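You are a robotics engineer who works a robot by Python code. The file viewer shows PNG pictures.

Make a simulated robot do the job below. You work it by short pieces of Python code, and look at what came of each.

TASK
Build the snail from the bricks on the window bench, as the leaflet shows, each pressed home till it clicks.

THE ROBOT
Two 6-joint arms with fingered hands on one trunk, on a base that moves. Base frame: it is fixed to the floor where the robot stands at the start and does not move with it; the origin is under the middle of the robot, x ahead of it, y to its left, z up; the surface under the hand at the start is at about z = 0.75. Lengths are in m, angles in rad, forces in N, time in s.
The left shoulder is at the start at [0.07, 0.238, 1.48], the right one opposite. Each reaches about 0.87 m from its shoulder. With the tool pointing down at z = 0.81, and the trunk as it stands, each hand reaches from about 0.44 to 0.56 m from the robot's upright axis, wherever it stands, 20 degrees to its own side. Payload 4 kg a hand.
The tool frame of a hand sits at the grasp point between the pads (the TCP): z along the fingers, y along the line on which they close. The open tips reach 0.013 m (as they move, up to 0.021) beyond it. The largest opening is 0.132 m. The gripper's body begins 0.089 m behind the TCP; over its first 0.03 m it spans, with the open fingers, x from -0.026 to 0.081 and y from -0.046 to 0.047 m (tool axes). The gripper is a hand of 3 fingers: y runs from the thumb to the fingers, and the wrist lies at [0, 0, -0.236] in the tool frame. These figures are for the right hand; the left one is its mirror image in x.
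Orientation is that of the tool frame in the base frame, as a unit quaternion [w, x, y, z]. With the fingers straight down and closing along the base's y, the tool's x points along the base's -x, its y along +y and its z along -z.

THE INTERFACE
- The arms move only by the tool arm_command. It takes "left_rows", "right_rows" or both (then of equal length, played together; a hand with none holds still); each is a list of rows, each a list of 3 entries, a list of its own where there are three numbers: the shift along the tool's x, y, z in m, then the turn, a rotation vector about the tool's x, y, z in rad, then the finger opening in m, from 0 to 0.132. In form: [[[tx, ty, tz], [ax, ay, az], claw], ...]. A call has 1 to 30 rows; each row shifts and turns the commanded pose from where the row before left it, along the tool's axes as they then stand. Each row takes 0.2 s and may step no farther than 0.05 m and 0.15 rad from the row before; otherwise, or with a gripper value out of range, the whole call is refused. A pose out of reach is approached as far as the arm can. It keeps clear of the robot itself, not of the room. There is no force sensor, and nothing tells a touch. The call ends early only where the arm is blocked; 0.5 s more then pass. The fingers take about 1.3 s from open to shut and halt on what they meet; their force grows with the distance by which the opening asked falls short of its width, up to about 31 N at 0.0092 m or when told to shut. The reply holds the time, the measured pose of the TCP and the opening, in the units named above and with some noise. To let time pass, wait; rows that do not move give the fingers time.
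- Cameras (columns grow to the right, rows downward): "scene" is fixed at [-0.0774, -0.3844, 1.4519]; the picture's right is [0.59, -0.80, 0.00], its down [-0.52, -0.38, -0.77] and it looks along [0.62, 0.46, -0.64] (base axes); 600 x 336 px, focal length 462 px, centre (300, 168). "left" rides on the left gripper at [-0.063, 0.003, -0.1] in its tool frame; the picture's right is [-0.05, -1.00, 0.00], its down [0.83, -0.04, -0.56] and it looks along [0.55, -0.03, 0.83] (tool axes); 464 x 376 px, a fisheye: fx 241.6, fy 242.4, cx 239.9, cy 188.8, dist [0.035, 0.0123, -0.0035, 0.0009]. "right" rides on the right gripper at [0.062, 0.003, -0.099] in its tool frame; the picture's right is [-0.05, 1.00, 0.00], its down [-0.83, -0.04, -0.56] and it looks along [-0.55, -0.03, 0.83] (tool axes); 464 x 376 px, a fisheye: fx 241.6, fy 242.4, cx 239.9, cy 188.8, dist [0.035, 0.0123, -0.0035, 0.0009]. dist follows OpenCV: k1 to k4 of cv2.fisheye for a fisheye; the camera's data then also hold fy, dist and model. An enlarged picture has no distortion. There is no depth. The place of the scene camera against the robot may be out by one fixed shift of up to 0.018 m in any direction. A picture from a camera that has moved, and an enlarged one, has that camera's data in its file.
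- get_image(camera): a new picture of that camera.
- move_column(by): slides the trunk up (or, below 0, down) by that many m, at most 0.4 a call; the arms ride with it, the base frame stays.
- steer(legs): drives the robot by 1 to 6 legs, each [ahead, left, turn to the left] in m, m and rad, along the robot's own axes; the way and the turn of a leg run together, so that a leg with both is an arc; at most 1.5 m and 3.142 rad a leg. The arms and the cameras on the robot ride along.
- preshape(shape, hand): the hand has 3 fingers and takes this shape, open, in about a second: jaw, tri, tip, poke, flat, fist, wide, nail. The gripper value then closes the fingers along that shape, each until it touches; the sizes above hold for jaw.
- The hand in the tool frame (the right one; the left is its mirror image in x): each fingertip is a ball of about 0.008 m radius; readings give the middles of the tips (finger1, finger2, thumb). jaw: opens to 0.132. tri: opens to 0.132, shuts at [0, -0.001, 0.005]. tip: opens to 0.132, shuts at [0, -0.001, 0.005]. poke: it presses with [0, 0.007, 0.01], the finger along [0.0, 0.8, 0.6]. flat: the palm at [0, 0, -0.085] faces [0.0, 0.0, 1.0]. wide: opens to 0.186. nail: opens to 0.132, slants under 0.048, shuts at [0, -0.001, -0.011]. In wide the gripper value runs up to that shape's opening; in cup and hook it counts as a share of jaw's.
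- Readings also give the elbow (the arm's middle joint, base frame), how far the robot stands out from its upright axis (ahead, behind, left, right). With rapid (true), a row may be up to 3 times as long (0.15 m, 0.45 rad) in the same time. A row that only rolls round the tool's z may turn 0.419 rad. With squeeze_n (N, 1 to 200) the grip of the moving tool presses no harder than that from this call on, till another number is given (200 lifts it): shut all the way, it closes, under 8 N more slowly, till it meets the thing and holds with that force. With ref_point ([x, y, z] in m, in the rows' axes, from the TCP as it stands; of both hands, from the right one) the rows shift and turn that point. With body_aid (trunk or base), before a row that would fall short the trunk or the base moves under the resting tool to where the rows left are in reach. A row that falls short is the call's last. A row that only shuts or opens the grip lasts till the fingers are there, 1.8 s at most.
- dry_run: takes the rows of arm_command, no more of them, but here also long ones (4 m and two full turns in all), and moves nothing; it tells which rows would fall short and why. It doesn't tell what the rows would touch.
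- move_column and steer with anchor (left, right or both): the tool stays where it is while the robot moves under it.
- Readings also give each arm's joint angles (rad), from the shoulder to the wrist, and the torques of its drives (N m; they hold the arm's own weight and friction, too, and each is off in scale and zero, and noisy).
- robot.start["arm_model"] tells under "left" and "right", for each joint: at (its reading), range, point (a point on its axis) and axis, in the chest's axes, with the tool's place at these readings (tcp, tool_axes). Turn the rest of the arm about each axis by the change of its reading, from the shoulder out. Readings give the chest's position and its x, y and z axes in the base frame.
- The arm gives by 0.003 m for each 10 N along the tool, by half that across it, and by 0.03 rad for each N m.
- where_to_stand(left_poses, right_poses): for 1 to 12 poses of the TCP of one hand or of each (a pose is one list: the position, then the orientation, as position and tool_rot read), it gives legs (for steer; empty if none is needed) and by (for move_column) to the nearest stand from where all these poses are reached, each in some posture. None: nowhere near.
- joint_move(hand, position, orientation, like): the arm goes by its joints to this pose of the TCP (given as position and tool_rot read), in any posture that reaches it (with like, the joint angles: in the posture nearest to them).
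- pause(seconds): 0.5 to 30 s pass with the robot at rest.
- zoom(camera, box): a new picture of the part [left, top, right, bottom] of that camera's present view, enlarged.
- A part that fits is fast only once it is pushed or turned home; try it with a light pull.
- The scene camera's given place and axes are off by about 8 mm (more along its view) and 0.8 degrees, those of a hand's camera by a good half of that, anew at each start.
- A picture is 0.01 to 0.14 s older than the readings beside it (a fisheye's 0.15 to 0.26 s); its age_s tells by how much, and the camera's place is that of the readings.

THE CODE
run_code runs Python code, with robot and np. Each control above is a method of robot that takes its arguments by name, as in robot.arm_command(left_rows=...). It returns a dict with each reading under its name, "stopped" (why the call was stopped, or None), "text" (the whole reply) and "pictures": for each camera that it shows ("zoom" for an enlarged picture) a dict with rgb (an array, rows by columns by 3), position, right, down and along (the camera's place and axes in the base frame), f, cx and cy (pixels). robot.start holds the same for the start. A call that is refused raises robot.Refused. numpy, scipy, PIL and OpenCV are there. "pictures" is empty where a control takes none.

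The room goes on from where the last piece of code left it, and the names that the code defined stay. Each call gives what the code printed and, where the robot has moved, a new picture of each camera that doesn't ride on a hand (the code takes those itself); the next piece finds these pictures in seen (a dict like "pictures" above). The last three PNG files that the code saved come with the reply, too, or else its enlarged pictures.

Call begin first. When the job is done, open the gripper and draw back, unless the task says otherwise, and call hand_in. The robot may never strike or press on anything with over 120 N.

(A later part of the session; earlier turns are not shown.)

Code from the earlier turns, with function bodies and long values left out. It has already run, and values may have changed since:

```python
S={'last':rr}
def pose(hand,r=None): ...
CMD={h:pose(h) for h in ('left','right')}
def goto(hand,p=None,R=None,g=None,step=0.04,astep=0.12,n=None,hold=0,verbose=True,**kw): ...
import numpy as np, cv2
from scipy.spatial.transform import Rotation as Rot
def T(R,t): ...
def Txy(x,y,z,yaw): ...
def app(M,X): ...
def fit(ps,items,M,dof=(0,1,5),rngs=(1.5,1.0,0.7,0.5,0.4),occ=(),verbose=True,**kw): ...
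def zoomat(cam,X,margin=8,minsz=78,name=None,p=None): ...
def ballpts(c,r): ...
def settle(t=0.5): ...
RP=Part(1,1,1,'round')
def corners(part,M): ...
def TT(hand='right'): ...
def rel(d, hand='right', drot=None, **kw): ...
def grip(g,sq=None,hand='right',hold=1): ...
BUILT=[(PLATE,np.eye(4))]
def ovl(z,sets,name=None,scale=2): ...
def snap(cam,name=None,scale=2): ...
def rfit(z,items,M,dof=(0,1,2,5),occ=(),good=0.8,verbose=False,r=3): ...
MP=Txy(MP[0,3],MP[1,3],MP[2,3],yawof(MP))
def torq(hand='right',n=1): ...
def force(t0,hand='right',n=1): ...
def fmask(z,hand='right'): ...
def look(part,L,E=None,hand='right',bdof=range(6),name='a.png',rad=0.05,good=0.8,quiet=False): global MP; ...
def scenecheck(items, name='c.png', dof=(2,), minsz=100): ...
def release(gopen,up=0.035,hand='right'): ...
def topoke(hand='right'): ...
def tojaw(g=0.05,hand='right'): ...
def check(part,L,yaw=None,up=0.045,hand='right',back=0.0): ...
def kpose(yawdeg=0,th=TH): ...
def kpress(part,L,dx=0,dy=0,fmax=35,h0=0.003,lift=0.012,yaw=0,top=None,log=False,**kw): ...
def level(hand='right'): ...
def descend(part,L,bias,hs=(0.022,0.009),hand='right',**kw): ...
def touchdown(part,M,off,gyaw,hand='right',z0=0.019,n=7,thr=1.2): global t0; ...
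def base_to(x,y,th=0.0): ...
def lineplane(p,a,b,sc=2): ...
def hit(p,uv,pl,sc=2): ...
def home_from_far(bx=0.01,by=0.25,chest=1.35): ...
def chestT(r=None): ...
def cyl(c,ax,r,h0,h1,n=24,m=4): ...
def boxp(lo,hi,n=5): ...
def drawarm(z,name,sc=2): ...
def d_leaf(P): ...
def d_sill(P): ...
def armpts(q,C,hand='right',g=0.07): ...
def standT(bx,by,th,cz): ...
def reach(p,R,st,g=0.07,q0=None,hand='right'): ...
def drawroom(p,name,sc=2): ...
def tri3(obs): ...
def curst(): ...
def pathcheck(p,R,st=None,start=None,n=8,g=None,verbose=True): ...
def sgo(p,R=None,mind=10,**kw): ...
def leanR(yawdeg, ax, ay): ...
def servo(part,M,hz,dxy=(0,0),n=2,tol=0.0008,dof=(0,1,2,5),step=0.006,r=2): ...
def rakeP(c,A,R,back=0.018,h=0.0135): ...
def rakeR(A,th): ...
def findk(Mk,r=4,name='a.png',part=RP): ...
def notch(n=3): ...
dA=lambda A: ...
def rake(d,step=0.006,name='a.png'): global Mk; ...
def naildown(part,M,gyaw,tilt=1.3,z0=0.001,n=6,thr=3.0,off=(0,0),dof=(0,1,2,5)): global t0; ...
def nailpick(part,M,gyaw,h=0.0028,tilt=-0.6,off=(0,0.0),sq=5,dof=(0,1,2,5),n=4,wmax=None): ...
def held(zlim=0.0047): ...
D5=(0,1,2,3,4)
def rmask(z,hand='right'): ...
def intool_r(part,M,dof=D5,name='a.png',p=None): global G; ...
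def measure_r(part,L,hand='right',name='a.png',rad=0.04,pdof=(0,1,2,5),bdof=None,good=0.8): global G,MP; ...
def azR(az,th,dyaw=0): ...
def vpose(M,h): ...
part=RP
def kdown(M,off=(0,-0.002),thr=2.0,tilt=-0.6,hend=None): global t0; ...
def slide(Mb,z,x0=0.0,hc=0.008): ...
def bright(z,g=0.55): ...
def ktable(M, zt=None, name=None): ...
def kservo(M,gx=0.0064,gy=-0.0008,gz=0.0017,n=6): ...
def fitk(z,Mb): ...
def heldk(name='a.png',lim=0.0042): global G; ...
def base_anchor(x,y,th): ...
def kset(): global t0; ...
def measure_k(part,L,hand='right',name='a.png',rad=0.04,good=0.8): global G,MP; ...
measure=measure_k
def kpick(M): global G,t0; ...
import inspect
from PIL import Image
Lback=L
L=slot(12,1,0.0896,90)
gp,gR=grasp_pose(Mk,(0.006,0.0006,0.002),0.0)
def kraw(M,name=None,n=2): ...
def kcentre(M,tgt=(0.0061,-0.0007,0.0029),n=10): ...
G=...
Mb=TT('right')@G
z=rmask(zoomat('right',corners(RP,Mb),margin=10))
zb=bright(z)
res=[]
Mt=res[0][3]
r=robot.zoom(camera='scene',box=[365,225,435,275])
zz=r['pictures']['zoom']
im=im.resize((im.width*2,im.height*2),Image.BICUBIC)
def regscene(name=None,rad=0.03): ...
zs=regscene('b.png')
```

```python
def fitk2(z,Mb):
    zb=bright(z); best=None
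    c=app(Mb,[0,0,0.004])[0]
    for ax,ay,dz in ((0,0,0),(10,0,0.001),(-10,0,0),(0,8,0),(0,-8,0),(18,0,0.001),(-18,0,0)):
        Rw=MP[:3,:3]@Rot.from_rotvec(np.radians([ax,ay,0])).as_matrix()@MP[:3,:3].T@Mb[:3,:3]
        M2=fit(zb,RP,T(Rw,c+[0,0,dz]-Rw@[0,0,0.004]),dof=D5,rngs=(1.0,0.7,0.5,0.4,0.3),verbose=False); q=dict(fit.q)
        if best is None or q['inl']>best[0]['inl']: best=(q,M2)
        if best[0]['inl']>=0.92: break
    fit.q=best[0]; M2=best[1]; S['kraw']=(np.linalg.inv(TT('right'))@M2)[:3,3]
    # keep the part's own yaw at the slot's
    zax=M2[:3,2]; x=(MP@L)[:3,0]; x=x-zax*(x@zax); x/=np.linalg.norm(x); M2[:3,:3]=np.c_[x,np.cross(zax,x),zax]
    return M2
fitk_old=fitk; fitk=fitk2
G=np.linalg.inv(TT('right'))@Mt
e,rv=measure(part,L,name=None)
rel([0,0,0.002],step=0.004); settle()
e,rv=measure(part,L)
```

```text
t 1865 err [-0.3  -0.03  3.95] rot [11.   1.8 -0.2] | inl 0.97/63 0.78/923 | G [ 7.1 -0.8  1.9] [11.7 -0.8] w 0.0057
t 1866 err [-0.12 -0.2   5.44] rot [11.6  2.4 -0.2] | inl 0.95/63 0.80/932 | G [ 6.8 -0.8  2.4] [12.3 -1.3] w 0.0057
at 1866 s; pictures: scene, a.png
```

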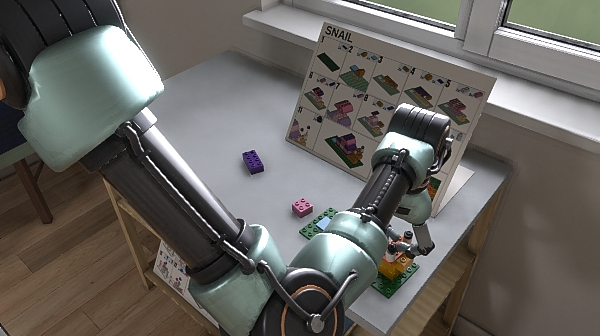

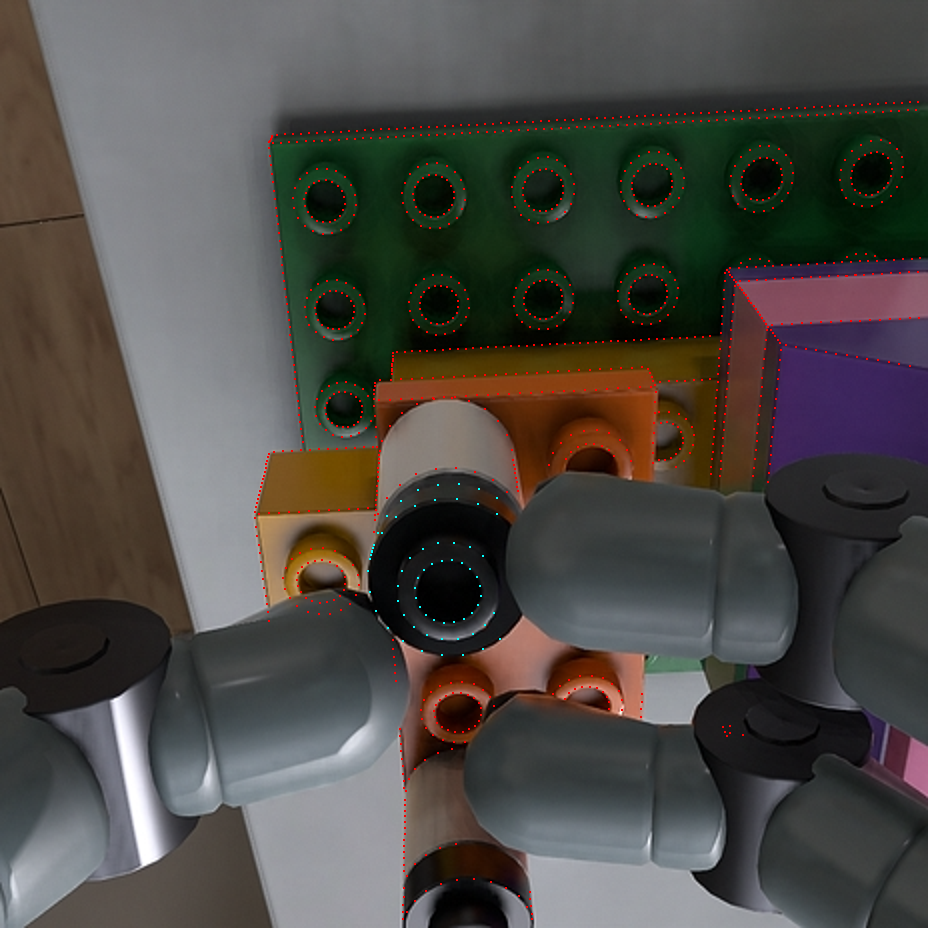

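```python
Mb=S['Mb']; Wt=MP@L; Wt=Wt.copy(); Wt[2,3]+=0.0068
Tn=Wt@np.linalg.inv(Mb)@TT('right'); print(Tn[:3,3],np.round(Tn[:3,2],3))
w=pathcheck(Tn[:3,3],Tn[:3,:3]); w2=pathcheck(Tn[:3,3]-[0,0,0.008],Tn[:3,:3])
print([ (j['range']) for j in robot.start['arm_model']['right']['joints']] if 'joints' in robot.start['arm_model']['right'] else robot.start['arm_model']['right'].keys())
```

```text
[ 0.4336 -0.1963  0.8448] [-0.217  0.006 -0.976]
path {'err': 0, 'leaf': ('fing', 199), 'sill': ('palm', 371), 'table': ('fing', 111)} q [ 0.21  0.51  0.    1.55  0.51 -1.98 -1.46]
path {'err': 0, 'leaf': ('fing', 194), 'sill': ('palm', 369), 'table': ('fing', 103)} q [ 0.21  0.5   0.    1.53  0.5  -1.96 -1.47]
dict_keys(['at', 'range', 'point', 'axis', 'slides', 'tcp', 'tool_axes'])
at 1866 s; pictures: none, as the robot has not moved
```

```python
print(robot.start['arm_model']['right']['range'])
def correct2(h,frac=1.0,gain=1.0):
    Mb=S['Mb']; W=MP@L; rvv=Rot.from_matrix(W[:3,:3]@Mb[:3,:3].T).as_rotvec()*frac
    Rr=Rot.from_rotvec(rvv).as_matrix(); Tm=TT('right')
    pt=W[:3,3]+[0,0,h]; pb=Mb[:3,3]; dp=(pt-pb); dp[:2]*=gain
    d=dp+(Rr@(Tm[:3,3]-pb)-(Tm[:3,3]-pb))
    rel(d,drot=rvv,step=0.004,astep=0.03); settle()
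S['bad']=False
correct2(0.0072,0.5); e,rv=measure(part,L,name=None)
if not S['bad'] and abs(G[0,3])<0.0085:
    correct2(0.0068,1.0); e,rv=measure(part,L)
```

```text
[[-1.15192, 2.96706], [-0.40143, 2.56563], [0.0, 0.0], [0.03491, 2.51327], [-2.86234, 2.86234], [-2.00713, 2.00713], [-3.00197, 3.00197]]
t 1867 err [-1.03 -0.07  8.18] rot [ 6.2  1.4 -0.2] | inl 0.98/63 0.80/801 | G [ 7.1 -0.7  1.7] [13.  -1.2] w 0.0057
t 1869 err [0.29 0.83 6.73] rot [ 0.6 -0.1 -0.1] | inl 0.98/63 0.79/714 | G [ 7.2 -0.7  1.5] [13.4 -1.4] w 0.0057
at 1869 s; pictures: scene, a.png
```

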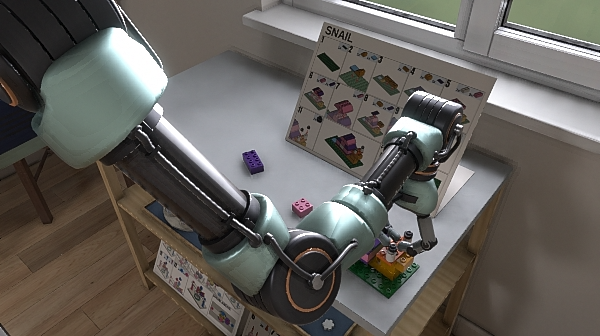

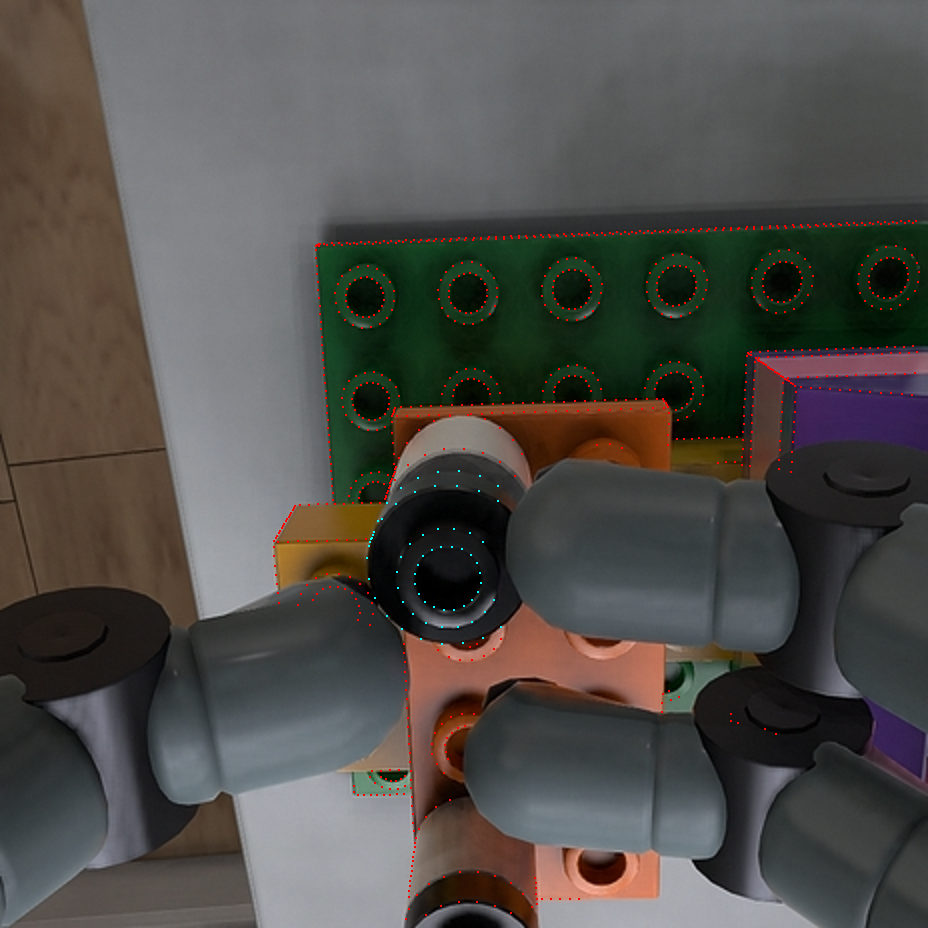

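```python
def kstep(e,dz,gain=0.5):
    d=np.zeros(3); d[:2]=-gain*(MP[:3,:3]@np.r_[e[:2],0])[:2]; d[2]=-dz
    rel(d,step=0.004); settle(); return measure(part,L)
e,rv=kstep(e,0.0013,0.55)
for k in range(4):
    if np.abs(e[:2]).max()<0.00035 and e[2]<0.0056: break
    e,rv=kstep(e,np.clip(e[2]-0.0051,0.0001,0.0008),0.45)
```

```text
t 1870 err [-0.54 -0.46  5.31] rot [ 3.6  2.2 -0.1] | inl 0.97/63 0.80/747 | G [ 7.5 -0.6  1.2] [16.3 -3.7] w 0.0057
t 1871 err [-0.51 -0.42  5.03] rot [ 3.4  1.9 -0. ] | inl 0.97/63 0.81/731 | G [ 7.4 -0.6  1.4] [16.1 -3.4] w 0.0057
t 1872 err [-0.51 -0.44  5.28] rot [ 3.5  2.1 -0.1] | inl 0.97/63 0.80/732 | G [ 7.5 -0.6  1.2] [16.2 -3.5] w 0.0057
t 1873 err [-0.47 -0.5   5.43] rot [ 3.6  2.1 -0.1] | inl 0.94/63 0.81/720 | G [ 7.5 -0.6  1.1] [16.3 -3.6] w 0.0057
t 1874 err [-0.46 -0.41  5.2 ] rot [ 3.6  2.1 -0.1] | inl 0.94/63 0.81/726 | G [ 7.5 -0.6  1.3] [16.3 -3.5] w 0.0057
at 1874 s; pictures: scene, a.png
```

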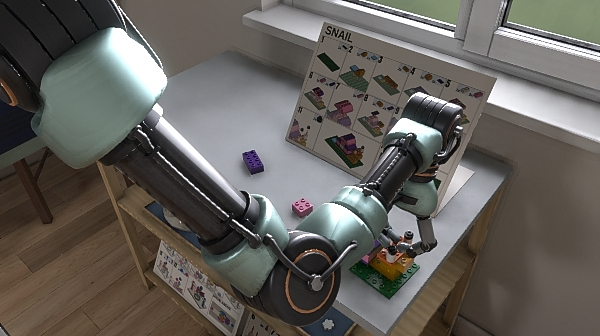

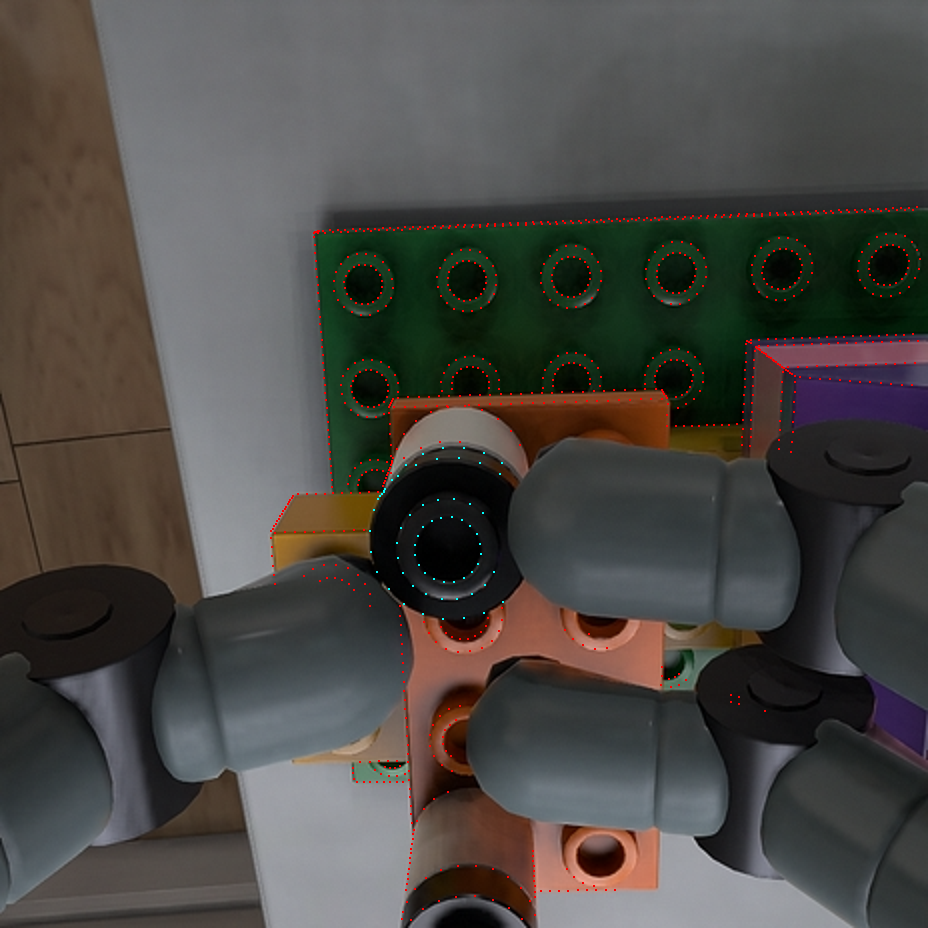

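```python
def both(name='b.png'):
    zs=regscene(); z1=bright(S['z1']); Mb=S['Mb']
    o=np.array(z1['position']); c=app(Mb,[0,0,0.008])[0]; u=(c-o)/np.linalg.norm(c-o); out=[]
    for t in (-0.001,0,0.001,0.002):
        M0=Mb.copy(); M0[:3,3]+=u*t
        M2=fit([z1,zs],RP,M0,dof=D5,rngs=(0.8,0.6,0.5,0.4),verbose=False); E=np.linalg.inv(MP)@M2
        print(t,'%.2f/%d'%(fit.q['inl'],fit.q['n']),np.round((E[:3,3]-L[:3,3])*1000,2),np.round(np.degrees(Rot.from_matrix(E[:3,:3]@L[:3,:3].T).as_rotvec()),1)); out.append((fit.q['inl'],M2))
    M2=max(out,key=lambda a:a[0])[1]
    if name: ovl(zs,[(BUILT,MP),(RP,M2)],name)
    S['zs']=zs
    return M2
M2=both()
z=zoomat('scene',corners(RP,M2),minsz=40); im=Image.fromarray(bright(z)['rgb']); im.resize((im.width*2,im.height*2),Image.BICUBIC).save('c.png')
print(CMD['right'][0]-pose('right')[0], MP[:3,3])
```

```text
scene reg [0.3 0.3 0. ] inl 0.54/1782
-0.001 0.62/137 [-0.52 -0.54  5.75] [ 3.7  2.3 -0.1]
0 0.82/137 [-0.12  0.14  3.5 ] [ 3.7  0.7 -0. ]
0.001 0.83/137 [-0.12  0.18  3.5 ] [ 3.9  0.7 -0. ]
0.002 0.84/137 [-0.11  0.18  3.5 ] [ 3.9  0.7 -0. ]
[ 0.0003 -0.0009 -0.0014] [ 0.4622 -0.1125  0.7482]
at 1874 s; pictures: b.png, c.png
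```

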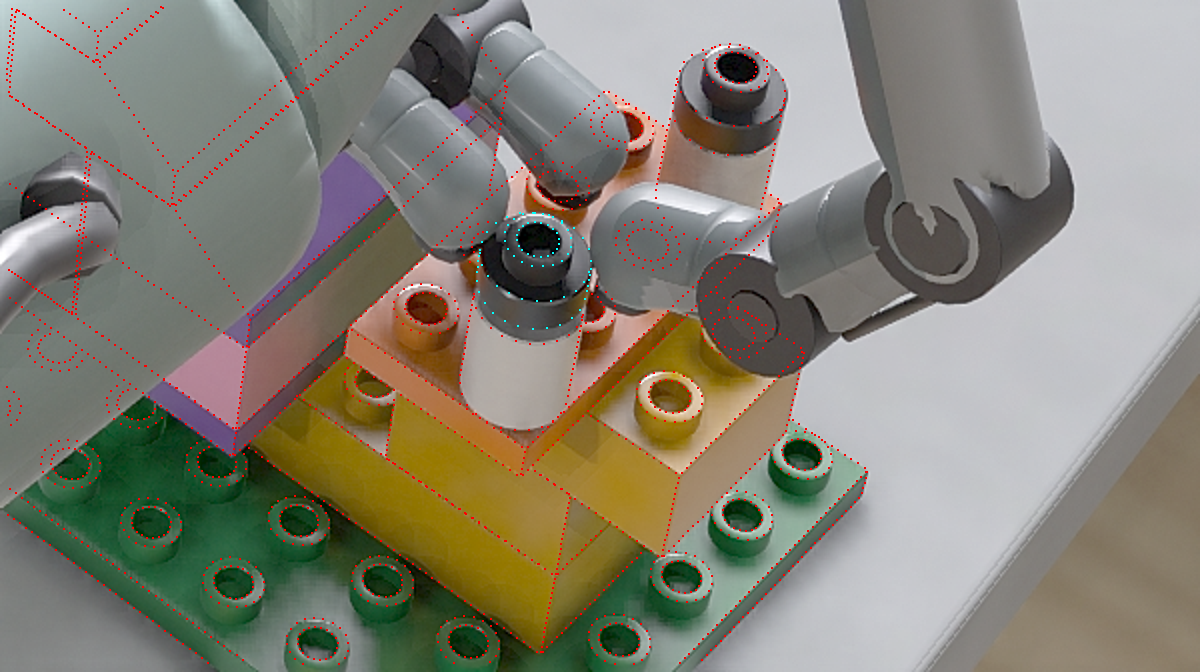

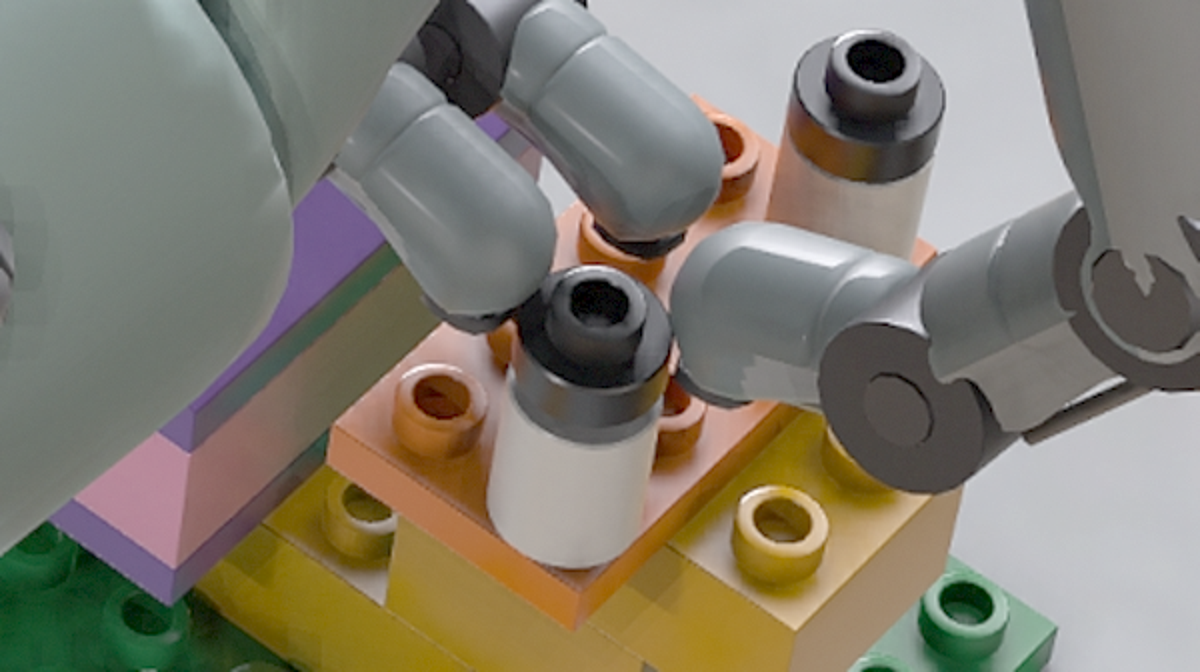

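```python
def meas2(name='b.png'):
    global MP,G
    Mb=TT('right')@G; p=snap('right')
    z1=bright(rmask(zoomat('right',corners(RP,Mb),p=p)))
    z2=fmask(zoomat('right',np.r_[ballpts((MP@L)[:3,3],0.04),corners(RP,Mb)],p=p),'right')
    MP=rfit(z2,BUILT,MP,dof=(0,1,2,5),occ=[(RP,Mb)],good=0.75)
    zs=regscene(); best=None
    E0=S.get('E2',L)
    for M0 in (MP@E0,Mb,MP@E0@Txy(0,0,-0.001,0),MP@L@Txy(0,0,0.002,0),MP@L@Txy(0,0,0.001,0),MP@L):
        M2=fit([z1,zs],RP,M0,dof=D5,rngs=(1.0,0.8,0.6,0.5,0.4),verbose=False); q=dict(fit.q)
        if best is None or q['inl']>best[0]['inl']: best=(q,M2)
    q,M2=best; G=np.linalg.inv(TT('right'))@M2; E=np.linalg.inv(MP)@M2; S['E2']=E; S['Mb']=M2; S['z1']=z1
    e=E[:3,3]-L[:3,3]; rv=Rot.from_matrix(E[:3,:3]@L[:3,:3].T).as_rotvec()
    print('t %.0f err'%S['last']['time'],np.round(e*1000,2),'rot',np.round(np.degrees(rv),1),'inl %.2f'%q['inl'],'G',np.round(G[:3,3]*1000,1),'w',S['last']['right_grip_width'])
    if name: ovl(zs,[(BUILT,MP),(RP,M2)],name); ovl(z1,[(RP,M2)],'a.png')
    return e,rv
G=np.linalg.inv(TT('right'))@M2; S['E2']=np.linalg.inv(MP)@M2
t0=torq(n=2)
for k in range(2):
    rel([0,0,-0.0009],step=0.004); settle(); e,rv=meas2(); F=force(t0); print('    F',F.round(1))
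    if np.abs(np.degrees(rv[:2])).max()>9 or np.abs(e[:2]).max()>0.0008: break
```

```text
scene reg [1.2 0.  0. ] inl 0.54/1807
t 1875 err [-0.13  0.11  3.23] rot [ 1.8  1.8 -0.1] inl 0.76 G [ 6.7 -0.8  2.7] w 0.0057
    F [-0.2  0.9  0.8]
scene reg [ 1.4  2.1 -2. ] inl 0.51/1790
t 1876 err [-0.24  0.04  3.08] rot [-0.7  0.6 -0.2] inl 0.78 G [ 7.2 -1.   2.1] w 0.0059
    F [-0.1 -0.5  2.5]
at 1876 s; pictures: scene, b.png, a.png
```

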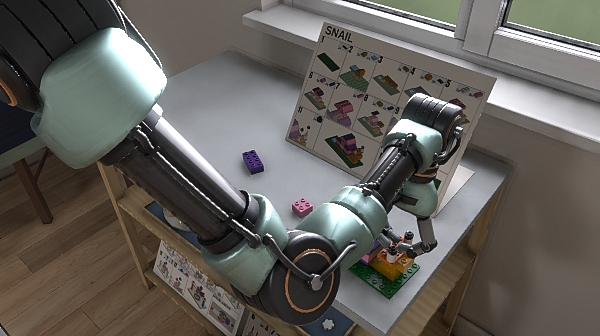

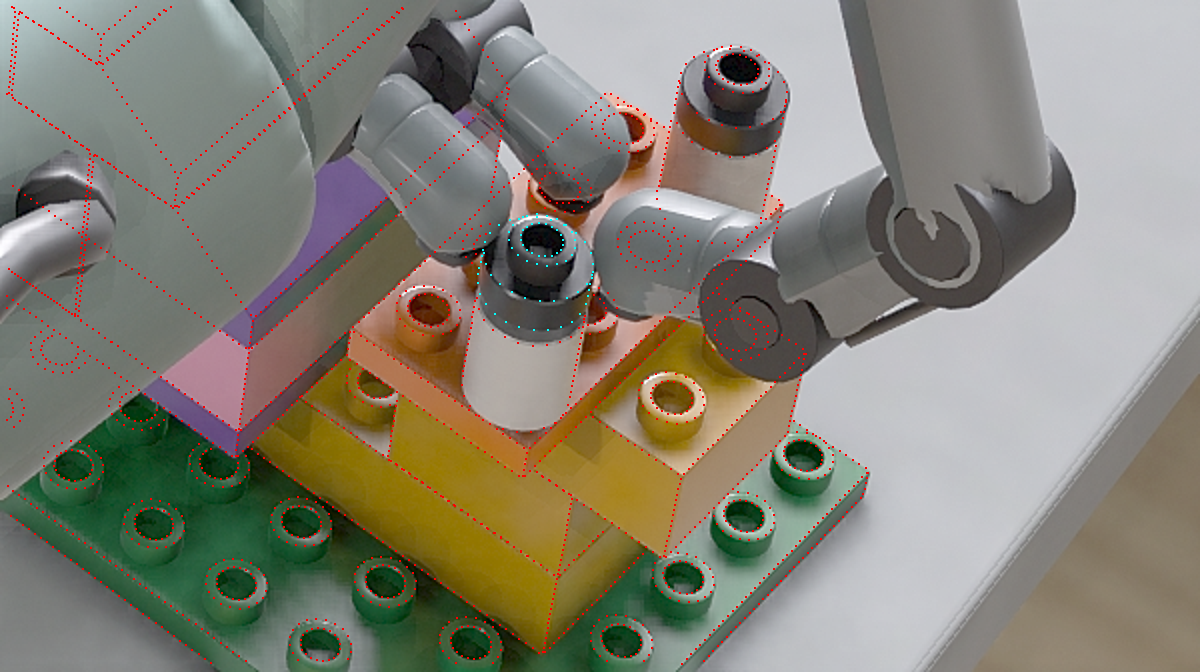

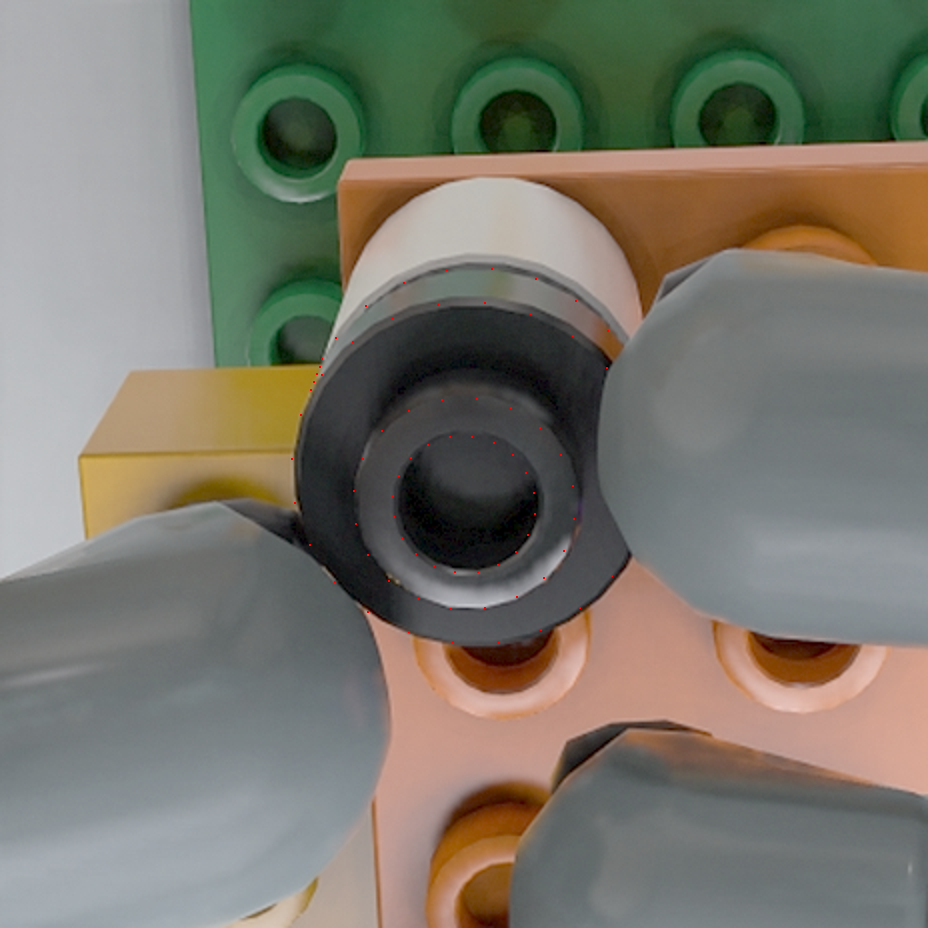

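```python
fh=None
for k in range(10):
    rel([0,0,-0.0011],step=0.004); settle(); e,rv=meas2(); F=force(t0); print('    F',F.round(1))
    if np.abs(np.degrees(rv[:2])).max()>9 or np.abs(e[:2]).max()>0.0009: print('off'); break
    if e[2]<0.0005 and fh is None: fh=F[2]; kh=k
    if F[2]>7 or (fh is not None and (F[2]>fh+2 or k>=kh+2)): break
```

```text
scene reg [-0.8  1.1  1. ] inl 0.56/1785
t 1877 err [-0.12  0.15  2.87] rot [ 0.  -0.2  0. ] inl 0.82 G [ 7.1 -1.1  2.2] w 0.0059
    F [-0.3 -0.5  1.9]
scene reg [0.4 1.2 1. ] inl 0.57/1781
t 1878 err [-0.14 -0.07  2.7 ] rot [-4.  -0.8  0.1] inl 0.81 G [ 7.6 -1.   1.6] w 0.0063
    F [-0.6  1.   2.8]
scene reg [ 0.8 -1.1  0. ] inl 0.54/1807
t 1879 err [-0.15 -0.22  1.42] rot [-5.7 -1.6  0.1] inl 0.85 G [ 8.  -1.1  1.4] w 0.0063
    F [0.5 0.1 3.5]
scene reg [1.1 0.3 0. ] inl 0.54/1807
t 1880 err [-0.16 -0.07  0.29] rot [-3.  -0.9  0. ] inl 0.82 G [ 7.8 -1.2  1.3] w 0.0063
    F [ 0.2 -0.4  3.8]
scene reg [ 2.3  2.  -2. ] inl 0.51/1786
t 1881 err [-0.12 -0.22  0.23] rot [-0.9 -0.   0. ] inl 0.79 G [ 8.2 -1.3  0.5] w 0.0064
    F [ 0.1 -0.3  4.5]
scene reg [-1.8  0.9  3. ] inl 0.54/1780
t 1882 err [-0.15 -0.2  -0.12] rot [-1.2  0.1  0. ] inl 0.83 G [ 8.4 -1.2  0.3] w 0.0064
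    F [ 0.1 -0.3  4.4]
at 1882 s; pictures: scene, b.png, a.png
```

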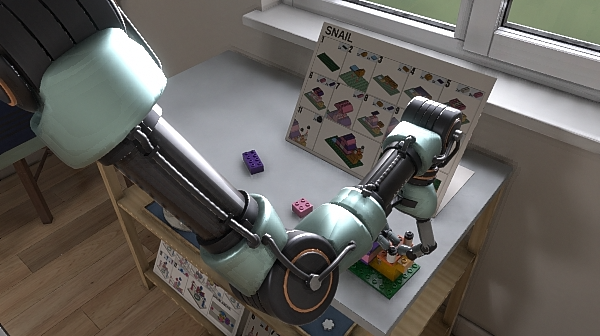

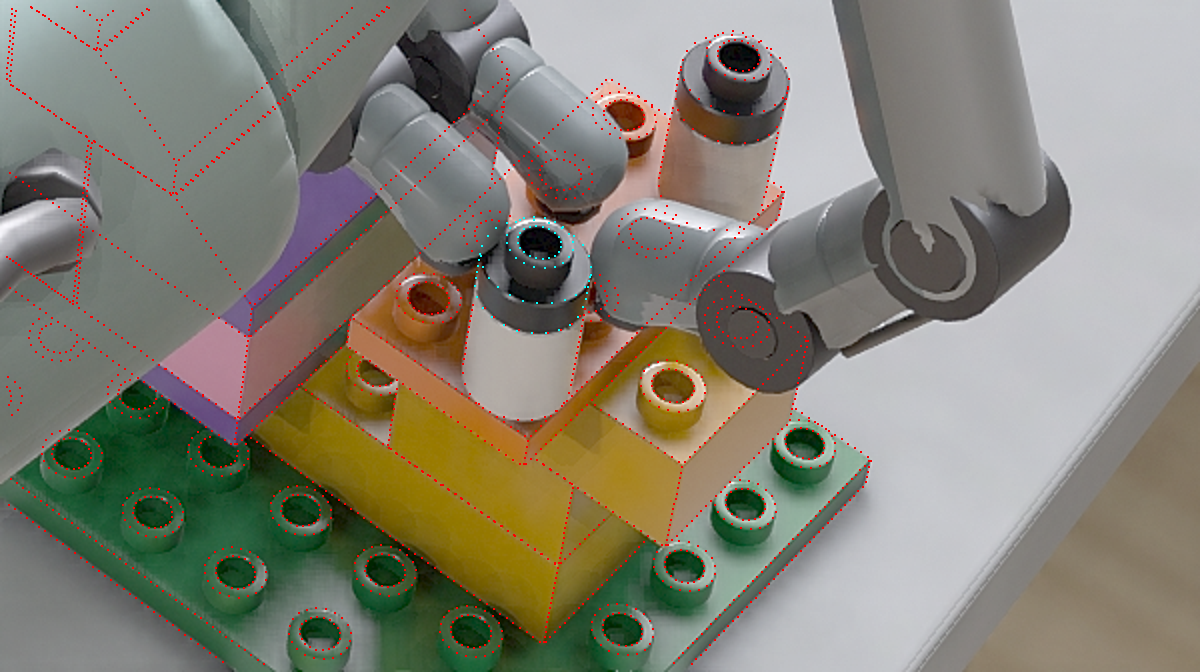

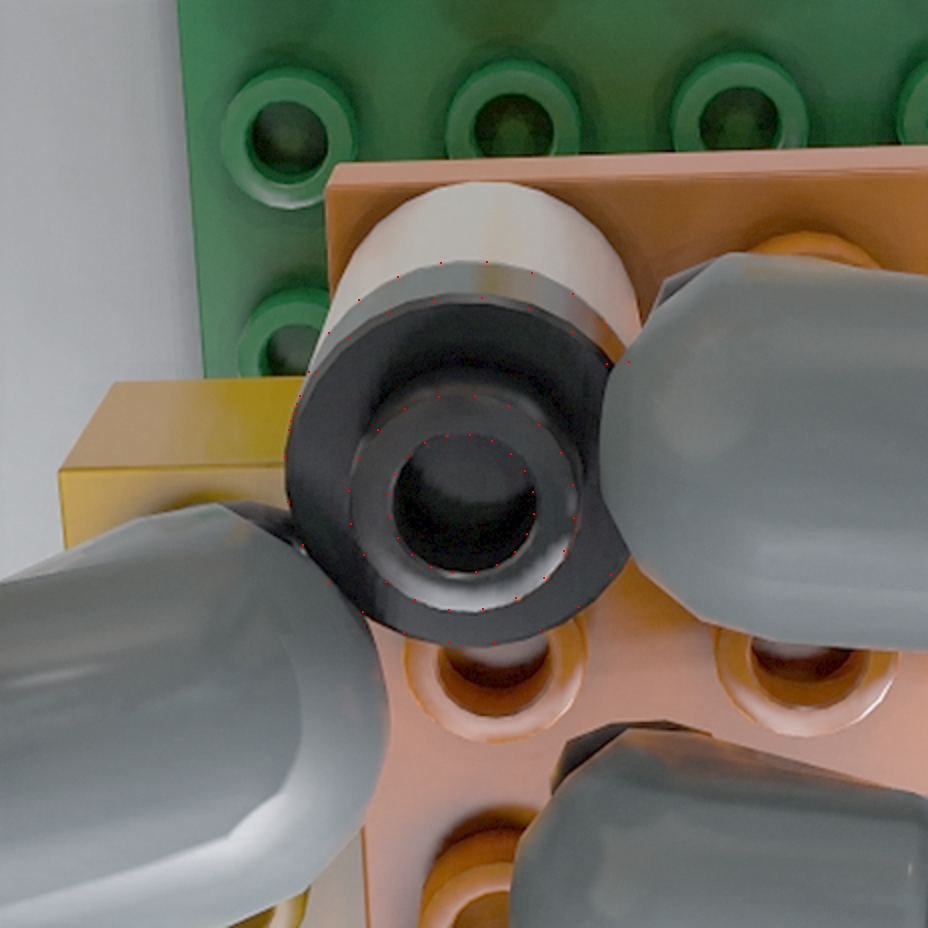

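```python
pm,Rm=pose('right'); goto('right',pm+[0,0,-0.0003],Rm,n=2,verbose=False); settle(); print('unloaded',force(t0).round(1))
grip(0.014); grip(0.026); settle()
rel([0,0,0.022],step=0.006); settle()
sgo([0.425,-0.197,0.872],gR,step=0.01)
e,rv=look(part,L,E=L,bdof=(2,3,4),rad=0.04)
```

```text
unloaded [-0.3 -0.3  0.8]
grip 0.0138 [[12.0, 15.0, -10.9], [-12.0, 14.6, -11.2], [0.2, -16.5, -12.2]]
grip 0.0257 [[12.1, 20.4, -11.0], [-12.0, 21.3, -10.4], [0.2, -22.7, -11.8]]
path {'err': 0, 'leaf': ('fing', 206), 'sill': ('palm', 377), 'table': ('fing', 125)} q [-0.    0.71  0.    1.84  0.73 -1.77 -1.26]
look [ 0.    0.   -0.37] rot [-1.07 -0.98  0.  ] | inl 0.89/148 0.88/1081 | plate [ 460.8 -114.8  748.2] -97.84
at 1889 s; pictures: scene, a.png
```

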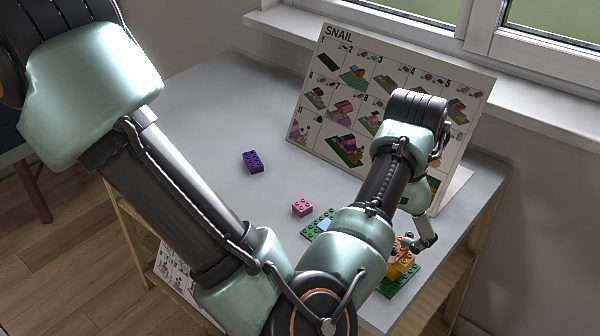

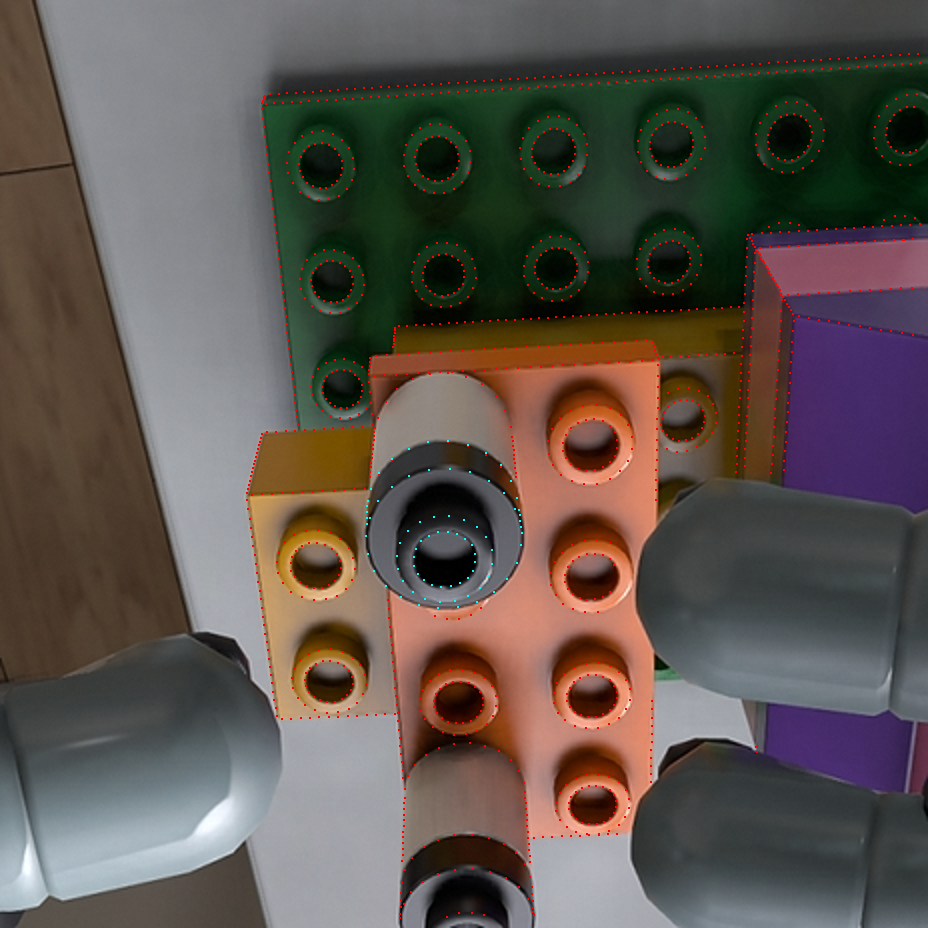

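```python
BUILT.append((part,L)); Lfront=L
sgo([0.45,-0.197,0.90],gR,step=0.02)
sgo([0.50,0.06,0.91],gR,step=0.03)
base_to(0.017,0.32,0.0); settle(); CMD['right']=pose('right')
z=scenecheck([(RP,Lfront),(RP,Lback)],dof=(2,),minsz=56,name='c.png')
z=zoomat('scene',np.vstack([corners(RP,MP@Lfront),corners(RP,MP@Lback)]),minsz=56); im=Image.fromarray(bright(z)['rgb']); im.resize((im.width*2,im.height*2),Image.BICUBIC).save('a.png')
z=zoomat('scene',np.vstack([corners(q,MP@l) for q,l in BUILT]),minsz=100); im=Image.fromarray(z['rgb']); im.resize((im.width*2,im.height*2),Image.BICUBIC).save('b.png')
```

```text
path {'err': 0, 'leaf': ('fing', 219), 'sill': ('palm', 395), 'table': ('fing', 149)} q [ 0.12  0.67  0.    1.8   0.7  -1.87 -1.29]
path {'err': np.float64(20.1), 'leaf': ('fing', 196), 'sill': ('palm', 368), 'table': ('fing', 165)} q [ 0.29 -0.31  0.    1.76 -0.35 -2.01 -1.51]
Traceback (most recent call last):
  File "code231", line 3, in <module>
    sgo([0.50,0.06,0.91],gR,step=0.03)
    ~~~^^^^^^^^^^^^^^^^^^^^^^^^^^^^^^^
  File "code116", line 17, in sgo
    if w['err']>0.5 or min(w['leaf'][1],w['sill'][1])<mind: raise RuntimeError('path refused')
                                                            ^^^^^^^^^^^^^^^^^^^^^^^^^^^^^^^^^^
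RuntimeError: path refused
at 1890 s; pictures: scene
```

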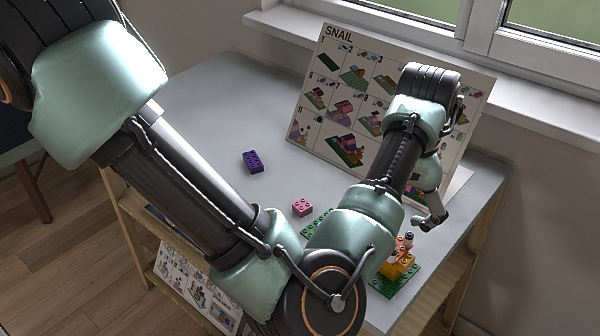

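```python
Rl=Rot.from_rotvec([0,-0.25,0]).as_matrix()@gR; print(Rl[:,2])
sgo([0.55,-0.03,0.91],Rl,step=0.03)
base_to(0.017,0.32,0.0); settle(); CMD['right']=pose('right')
z=scenecheck([(RP,Lfront),(RP,Lback)],dof=(2,),minsz=56,name='c.png')
z=zoomat('scene',np.vstack([corners(RP,MP@Lfront),corners(RP,MP@Lback)]),minsz=56); im=Image.fromarray(bright(z)['rgb']); im.resize((im.width*2,im.height*2),Image.BICUBIC).save('a.png')
z=zoomat('scene',np.vstack([corners(q,MP@l) for q,l in BUILT]),minsz=100); im=Image.fromarray(z['rgb']); im.resize((im.width*2,im.height*2),Image.BICUBIC).save('b.png')
```

```text
[ 0.2474  0.     -0.9689]
path {'err': 0, 'leaf': ('fing', 158), 'sill': ('fing', 326), 'table': ('fing', 173)} q [ 0.28  0.02  0.    1.8   0.02 -1.84 -1.43]
base [0.0157, 0.318, -0.011] stopped None R [0.5487, 0.0685, 0.9075] L [0.3808, 0.5774, 1.3743] out [0.559, 0.261, 0.401, 0.321]
scene plate [ 463.4 -112.9  746.7] inl 0.79
   scene: height 0.15 tilt [ 0.  0. -0.] inl 0.82/74
   scene: height 0.09 tilt [ 0.  0. -0.] inl 0.70/74
at 1895 s; pictures: scene, c.png, a.png, b.png
```

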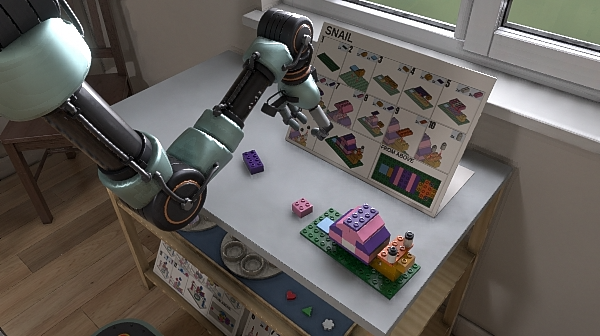

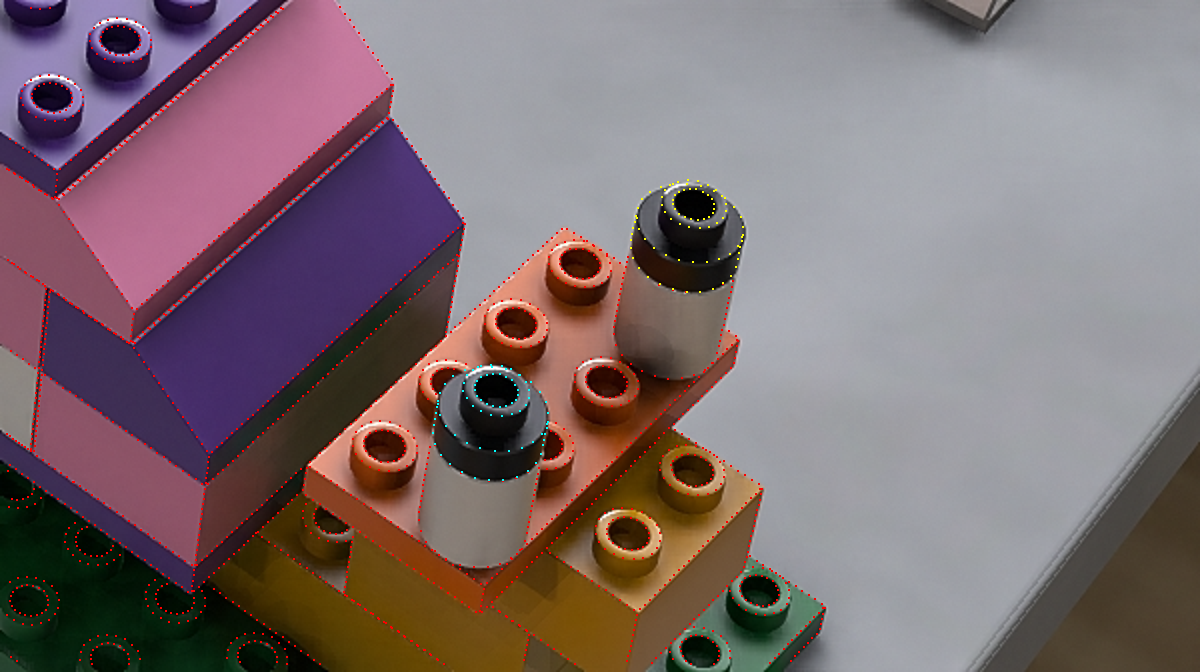

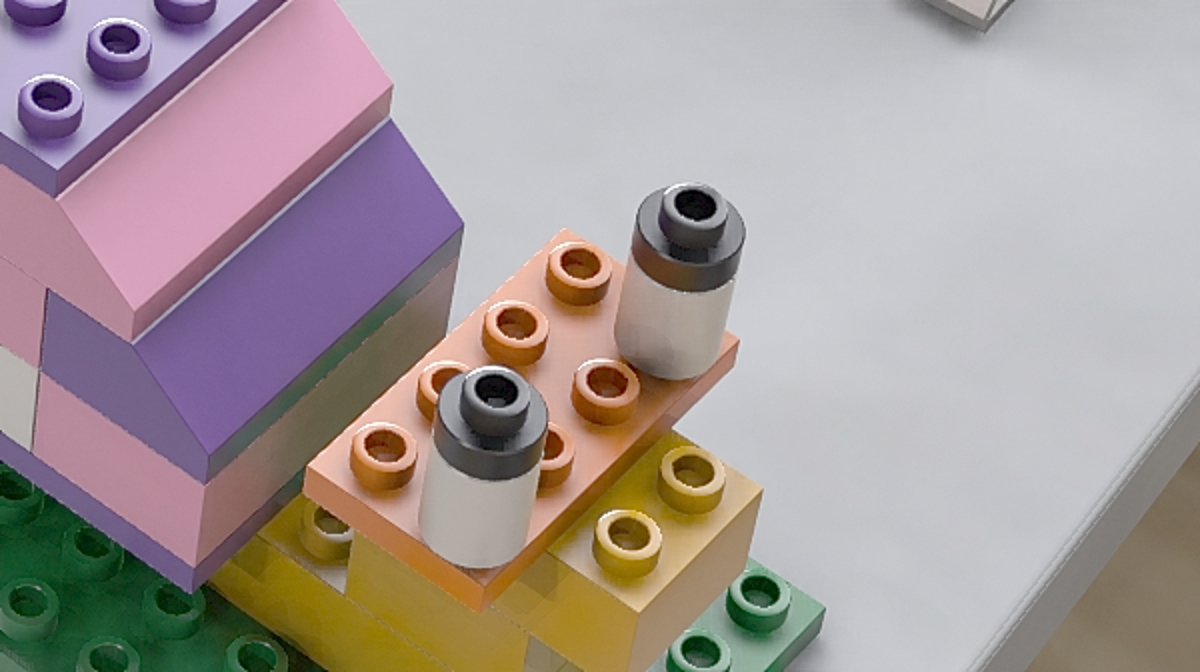

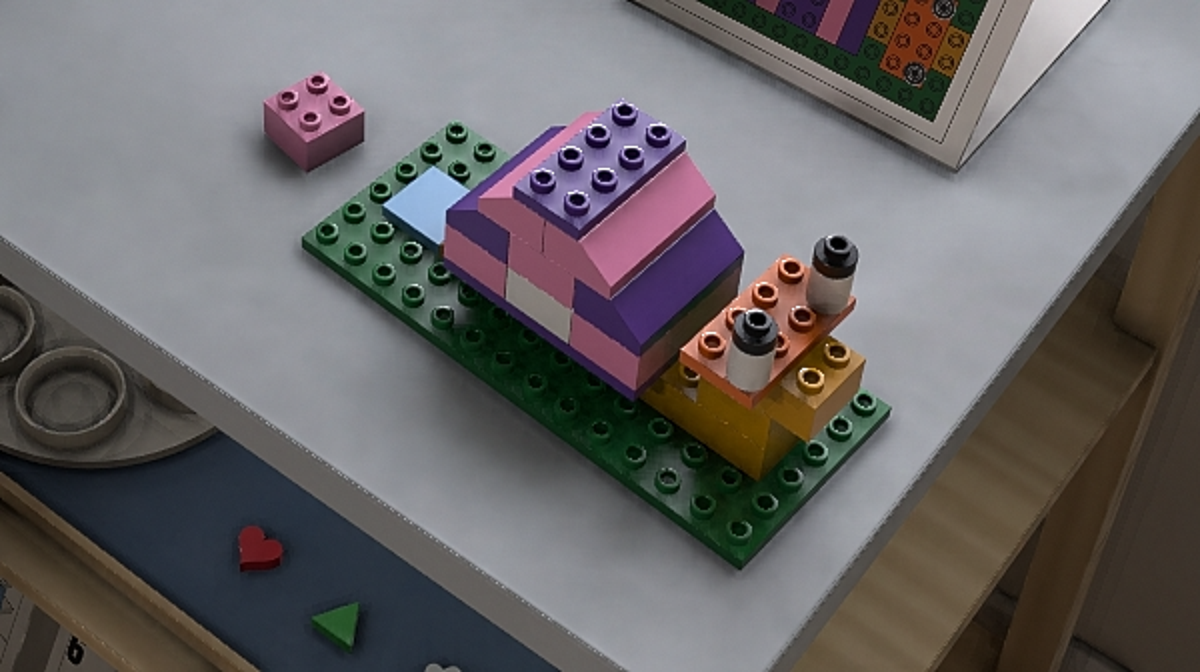

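```python
def zs_save(box,name):
    z=robot.zoom(camera='scene',box=box)['pictures']['zoom']; im=Image.fromarray(bright(z)['rgb']); im.resize((im.width*2,im.height*2),Image.BICUBIC).save(name)
zs_save([315,125,445,215],'a.png')
zs_save([330,40,490,130],'b.png')
for q,l in BUILT[1:]:
    print(q.kind,q.nx,q.ny,np.round(l[:3,3]*1000,1),end=' ')
    try:
        import io,contextlib
        buf=io.StringIO()
        with contextlib.redirect_stdout(buf): scenecheck([(q,l)],dof=(2,),minsz=70,name=None)
        print(buf.getvalue().strip().split('\n')[-1].strip())
    except Exception as ex: print('n/a',ex)
zs_save([350,100,480,180],'c.png')
```

```text
slope 2 2 [-48.    0.    6.4] scene: height -0.32 tilt [-0.  0.  0.] inl 0.83/6
tile 2 2 [-80.    0.    6.4] scene: height -0.04 tilt [-0.  0.  0.] inl 0.85/61
brick 4 2 [0.  0.  6.4] numpy/_core/fromnumeric.py:3860: RuntimeWarning: Mean of empty slice.
  return _methods._mean(a, axis=axis, dtype=dtype,
numpy/_core/_methods.py:144: RuntimeWarning: invalid value encountered in scalar divide
  ret = ret.dtype.type(ret / rcount)
scene: height -0.00 tilt [-0.  0.  0.] inl 0.00/0
brick 4 2 [64.   0.   6.4] scene: height -0.07 tilt [-0. -0.  0.] inl 0.70/94
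brick 2 2 [80.   0.  25.6] scene: height 0.67 tilt [0. 0. 0.] inl 0.95/39
plate 6 4 [ 0.   0.  25.6] scene: height -0.19 tilt [-0.  0. -0.] inl 0.94/126
brick 4 2 [-32.   0.  32.] scene: height -0.06 tilt [-0.  0. -0.] inl 0.75/48
brick 4 2 [ 0.  0. 32.] scene: height -0.21 tilt [-0.  0. -0.] inl 0.98/48
brick 4 2 [32.  0. 32.] scene: height -0.02 tilt [-0. -0. -0.] inl 0.90/101
brick 4 2 [ 0.   0.  51.2] scene: height -0.19 tilt [ 0. -0.  0.] inl 0.69/48
slope 4 2 [-32.    0.   51.2] scene: height -0.16 tilt [-0.  0. -0.] inl 0.77/78
slope 4 2 [32.   0.  51.2] scene: height -0.22 tilt [-0. -0. -0.] inl 0.72/148
slope 4 2 [16.   0.  70.4] scene: height 0.21 tilt [-0. -0.  0.] inl 0.51/148
slope 4 2 [-16.    0.   70.4] scene: height -0.14 tilt [-0.  0. -0.] inl 0.82/79
brick 3 2 [88.   0.  44.8] scene: height 0.00 tilt [-0. -0. -0.] inl 0.87/139
plate 4 2 [ 0.   0.  89.6] scene: height 0.32 tilt [-0. -0.  0.] inl 0.87/403
plate 4 2 [80.  0. 64.] scene: height 0.12 tilt [-0.  0. -0.] inl 0.88/295
round 1 1 [ 88.  -24.   70.4] scene: height 0.00 tilt [-0.  0.  0.] inl 0.81/36
round 1 1 [88.  24.  70.4] scene: height 0.03 tilt [-0.  0. -0.] inl 0.81/37
round 1 1 [88.  24.  89.6] scene: height -0.05 tilt [0. 0. 0.] inl 0.78/74
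round 1 1 [ 88.  -24.   89.6] scene: height 0.14 tilt [-0. -0.  0.] inl 0.68/74
at 1895 s; pictures: a.png, b.png, c.png
```

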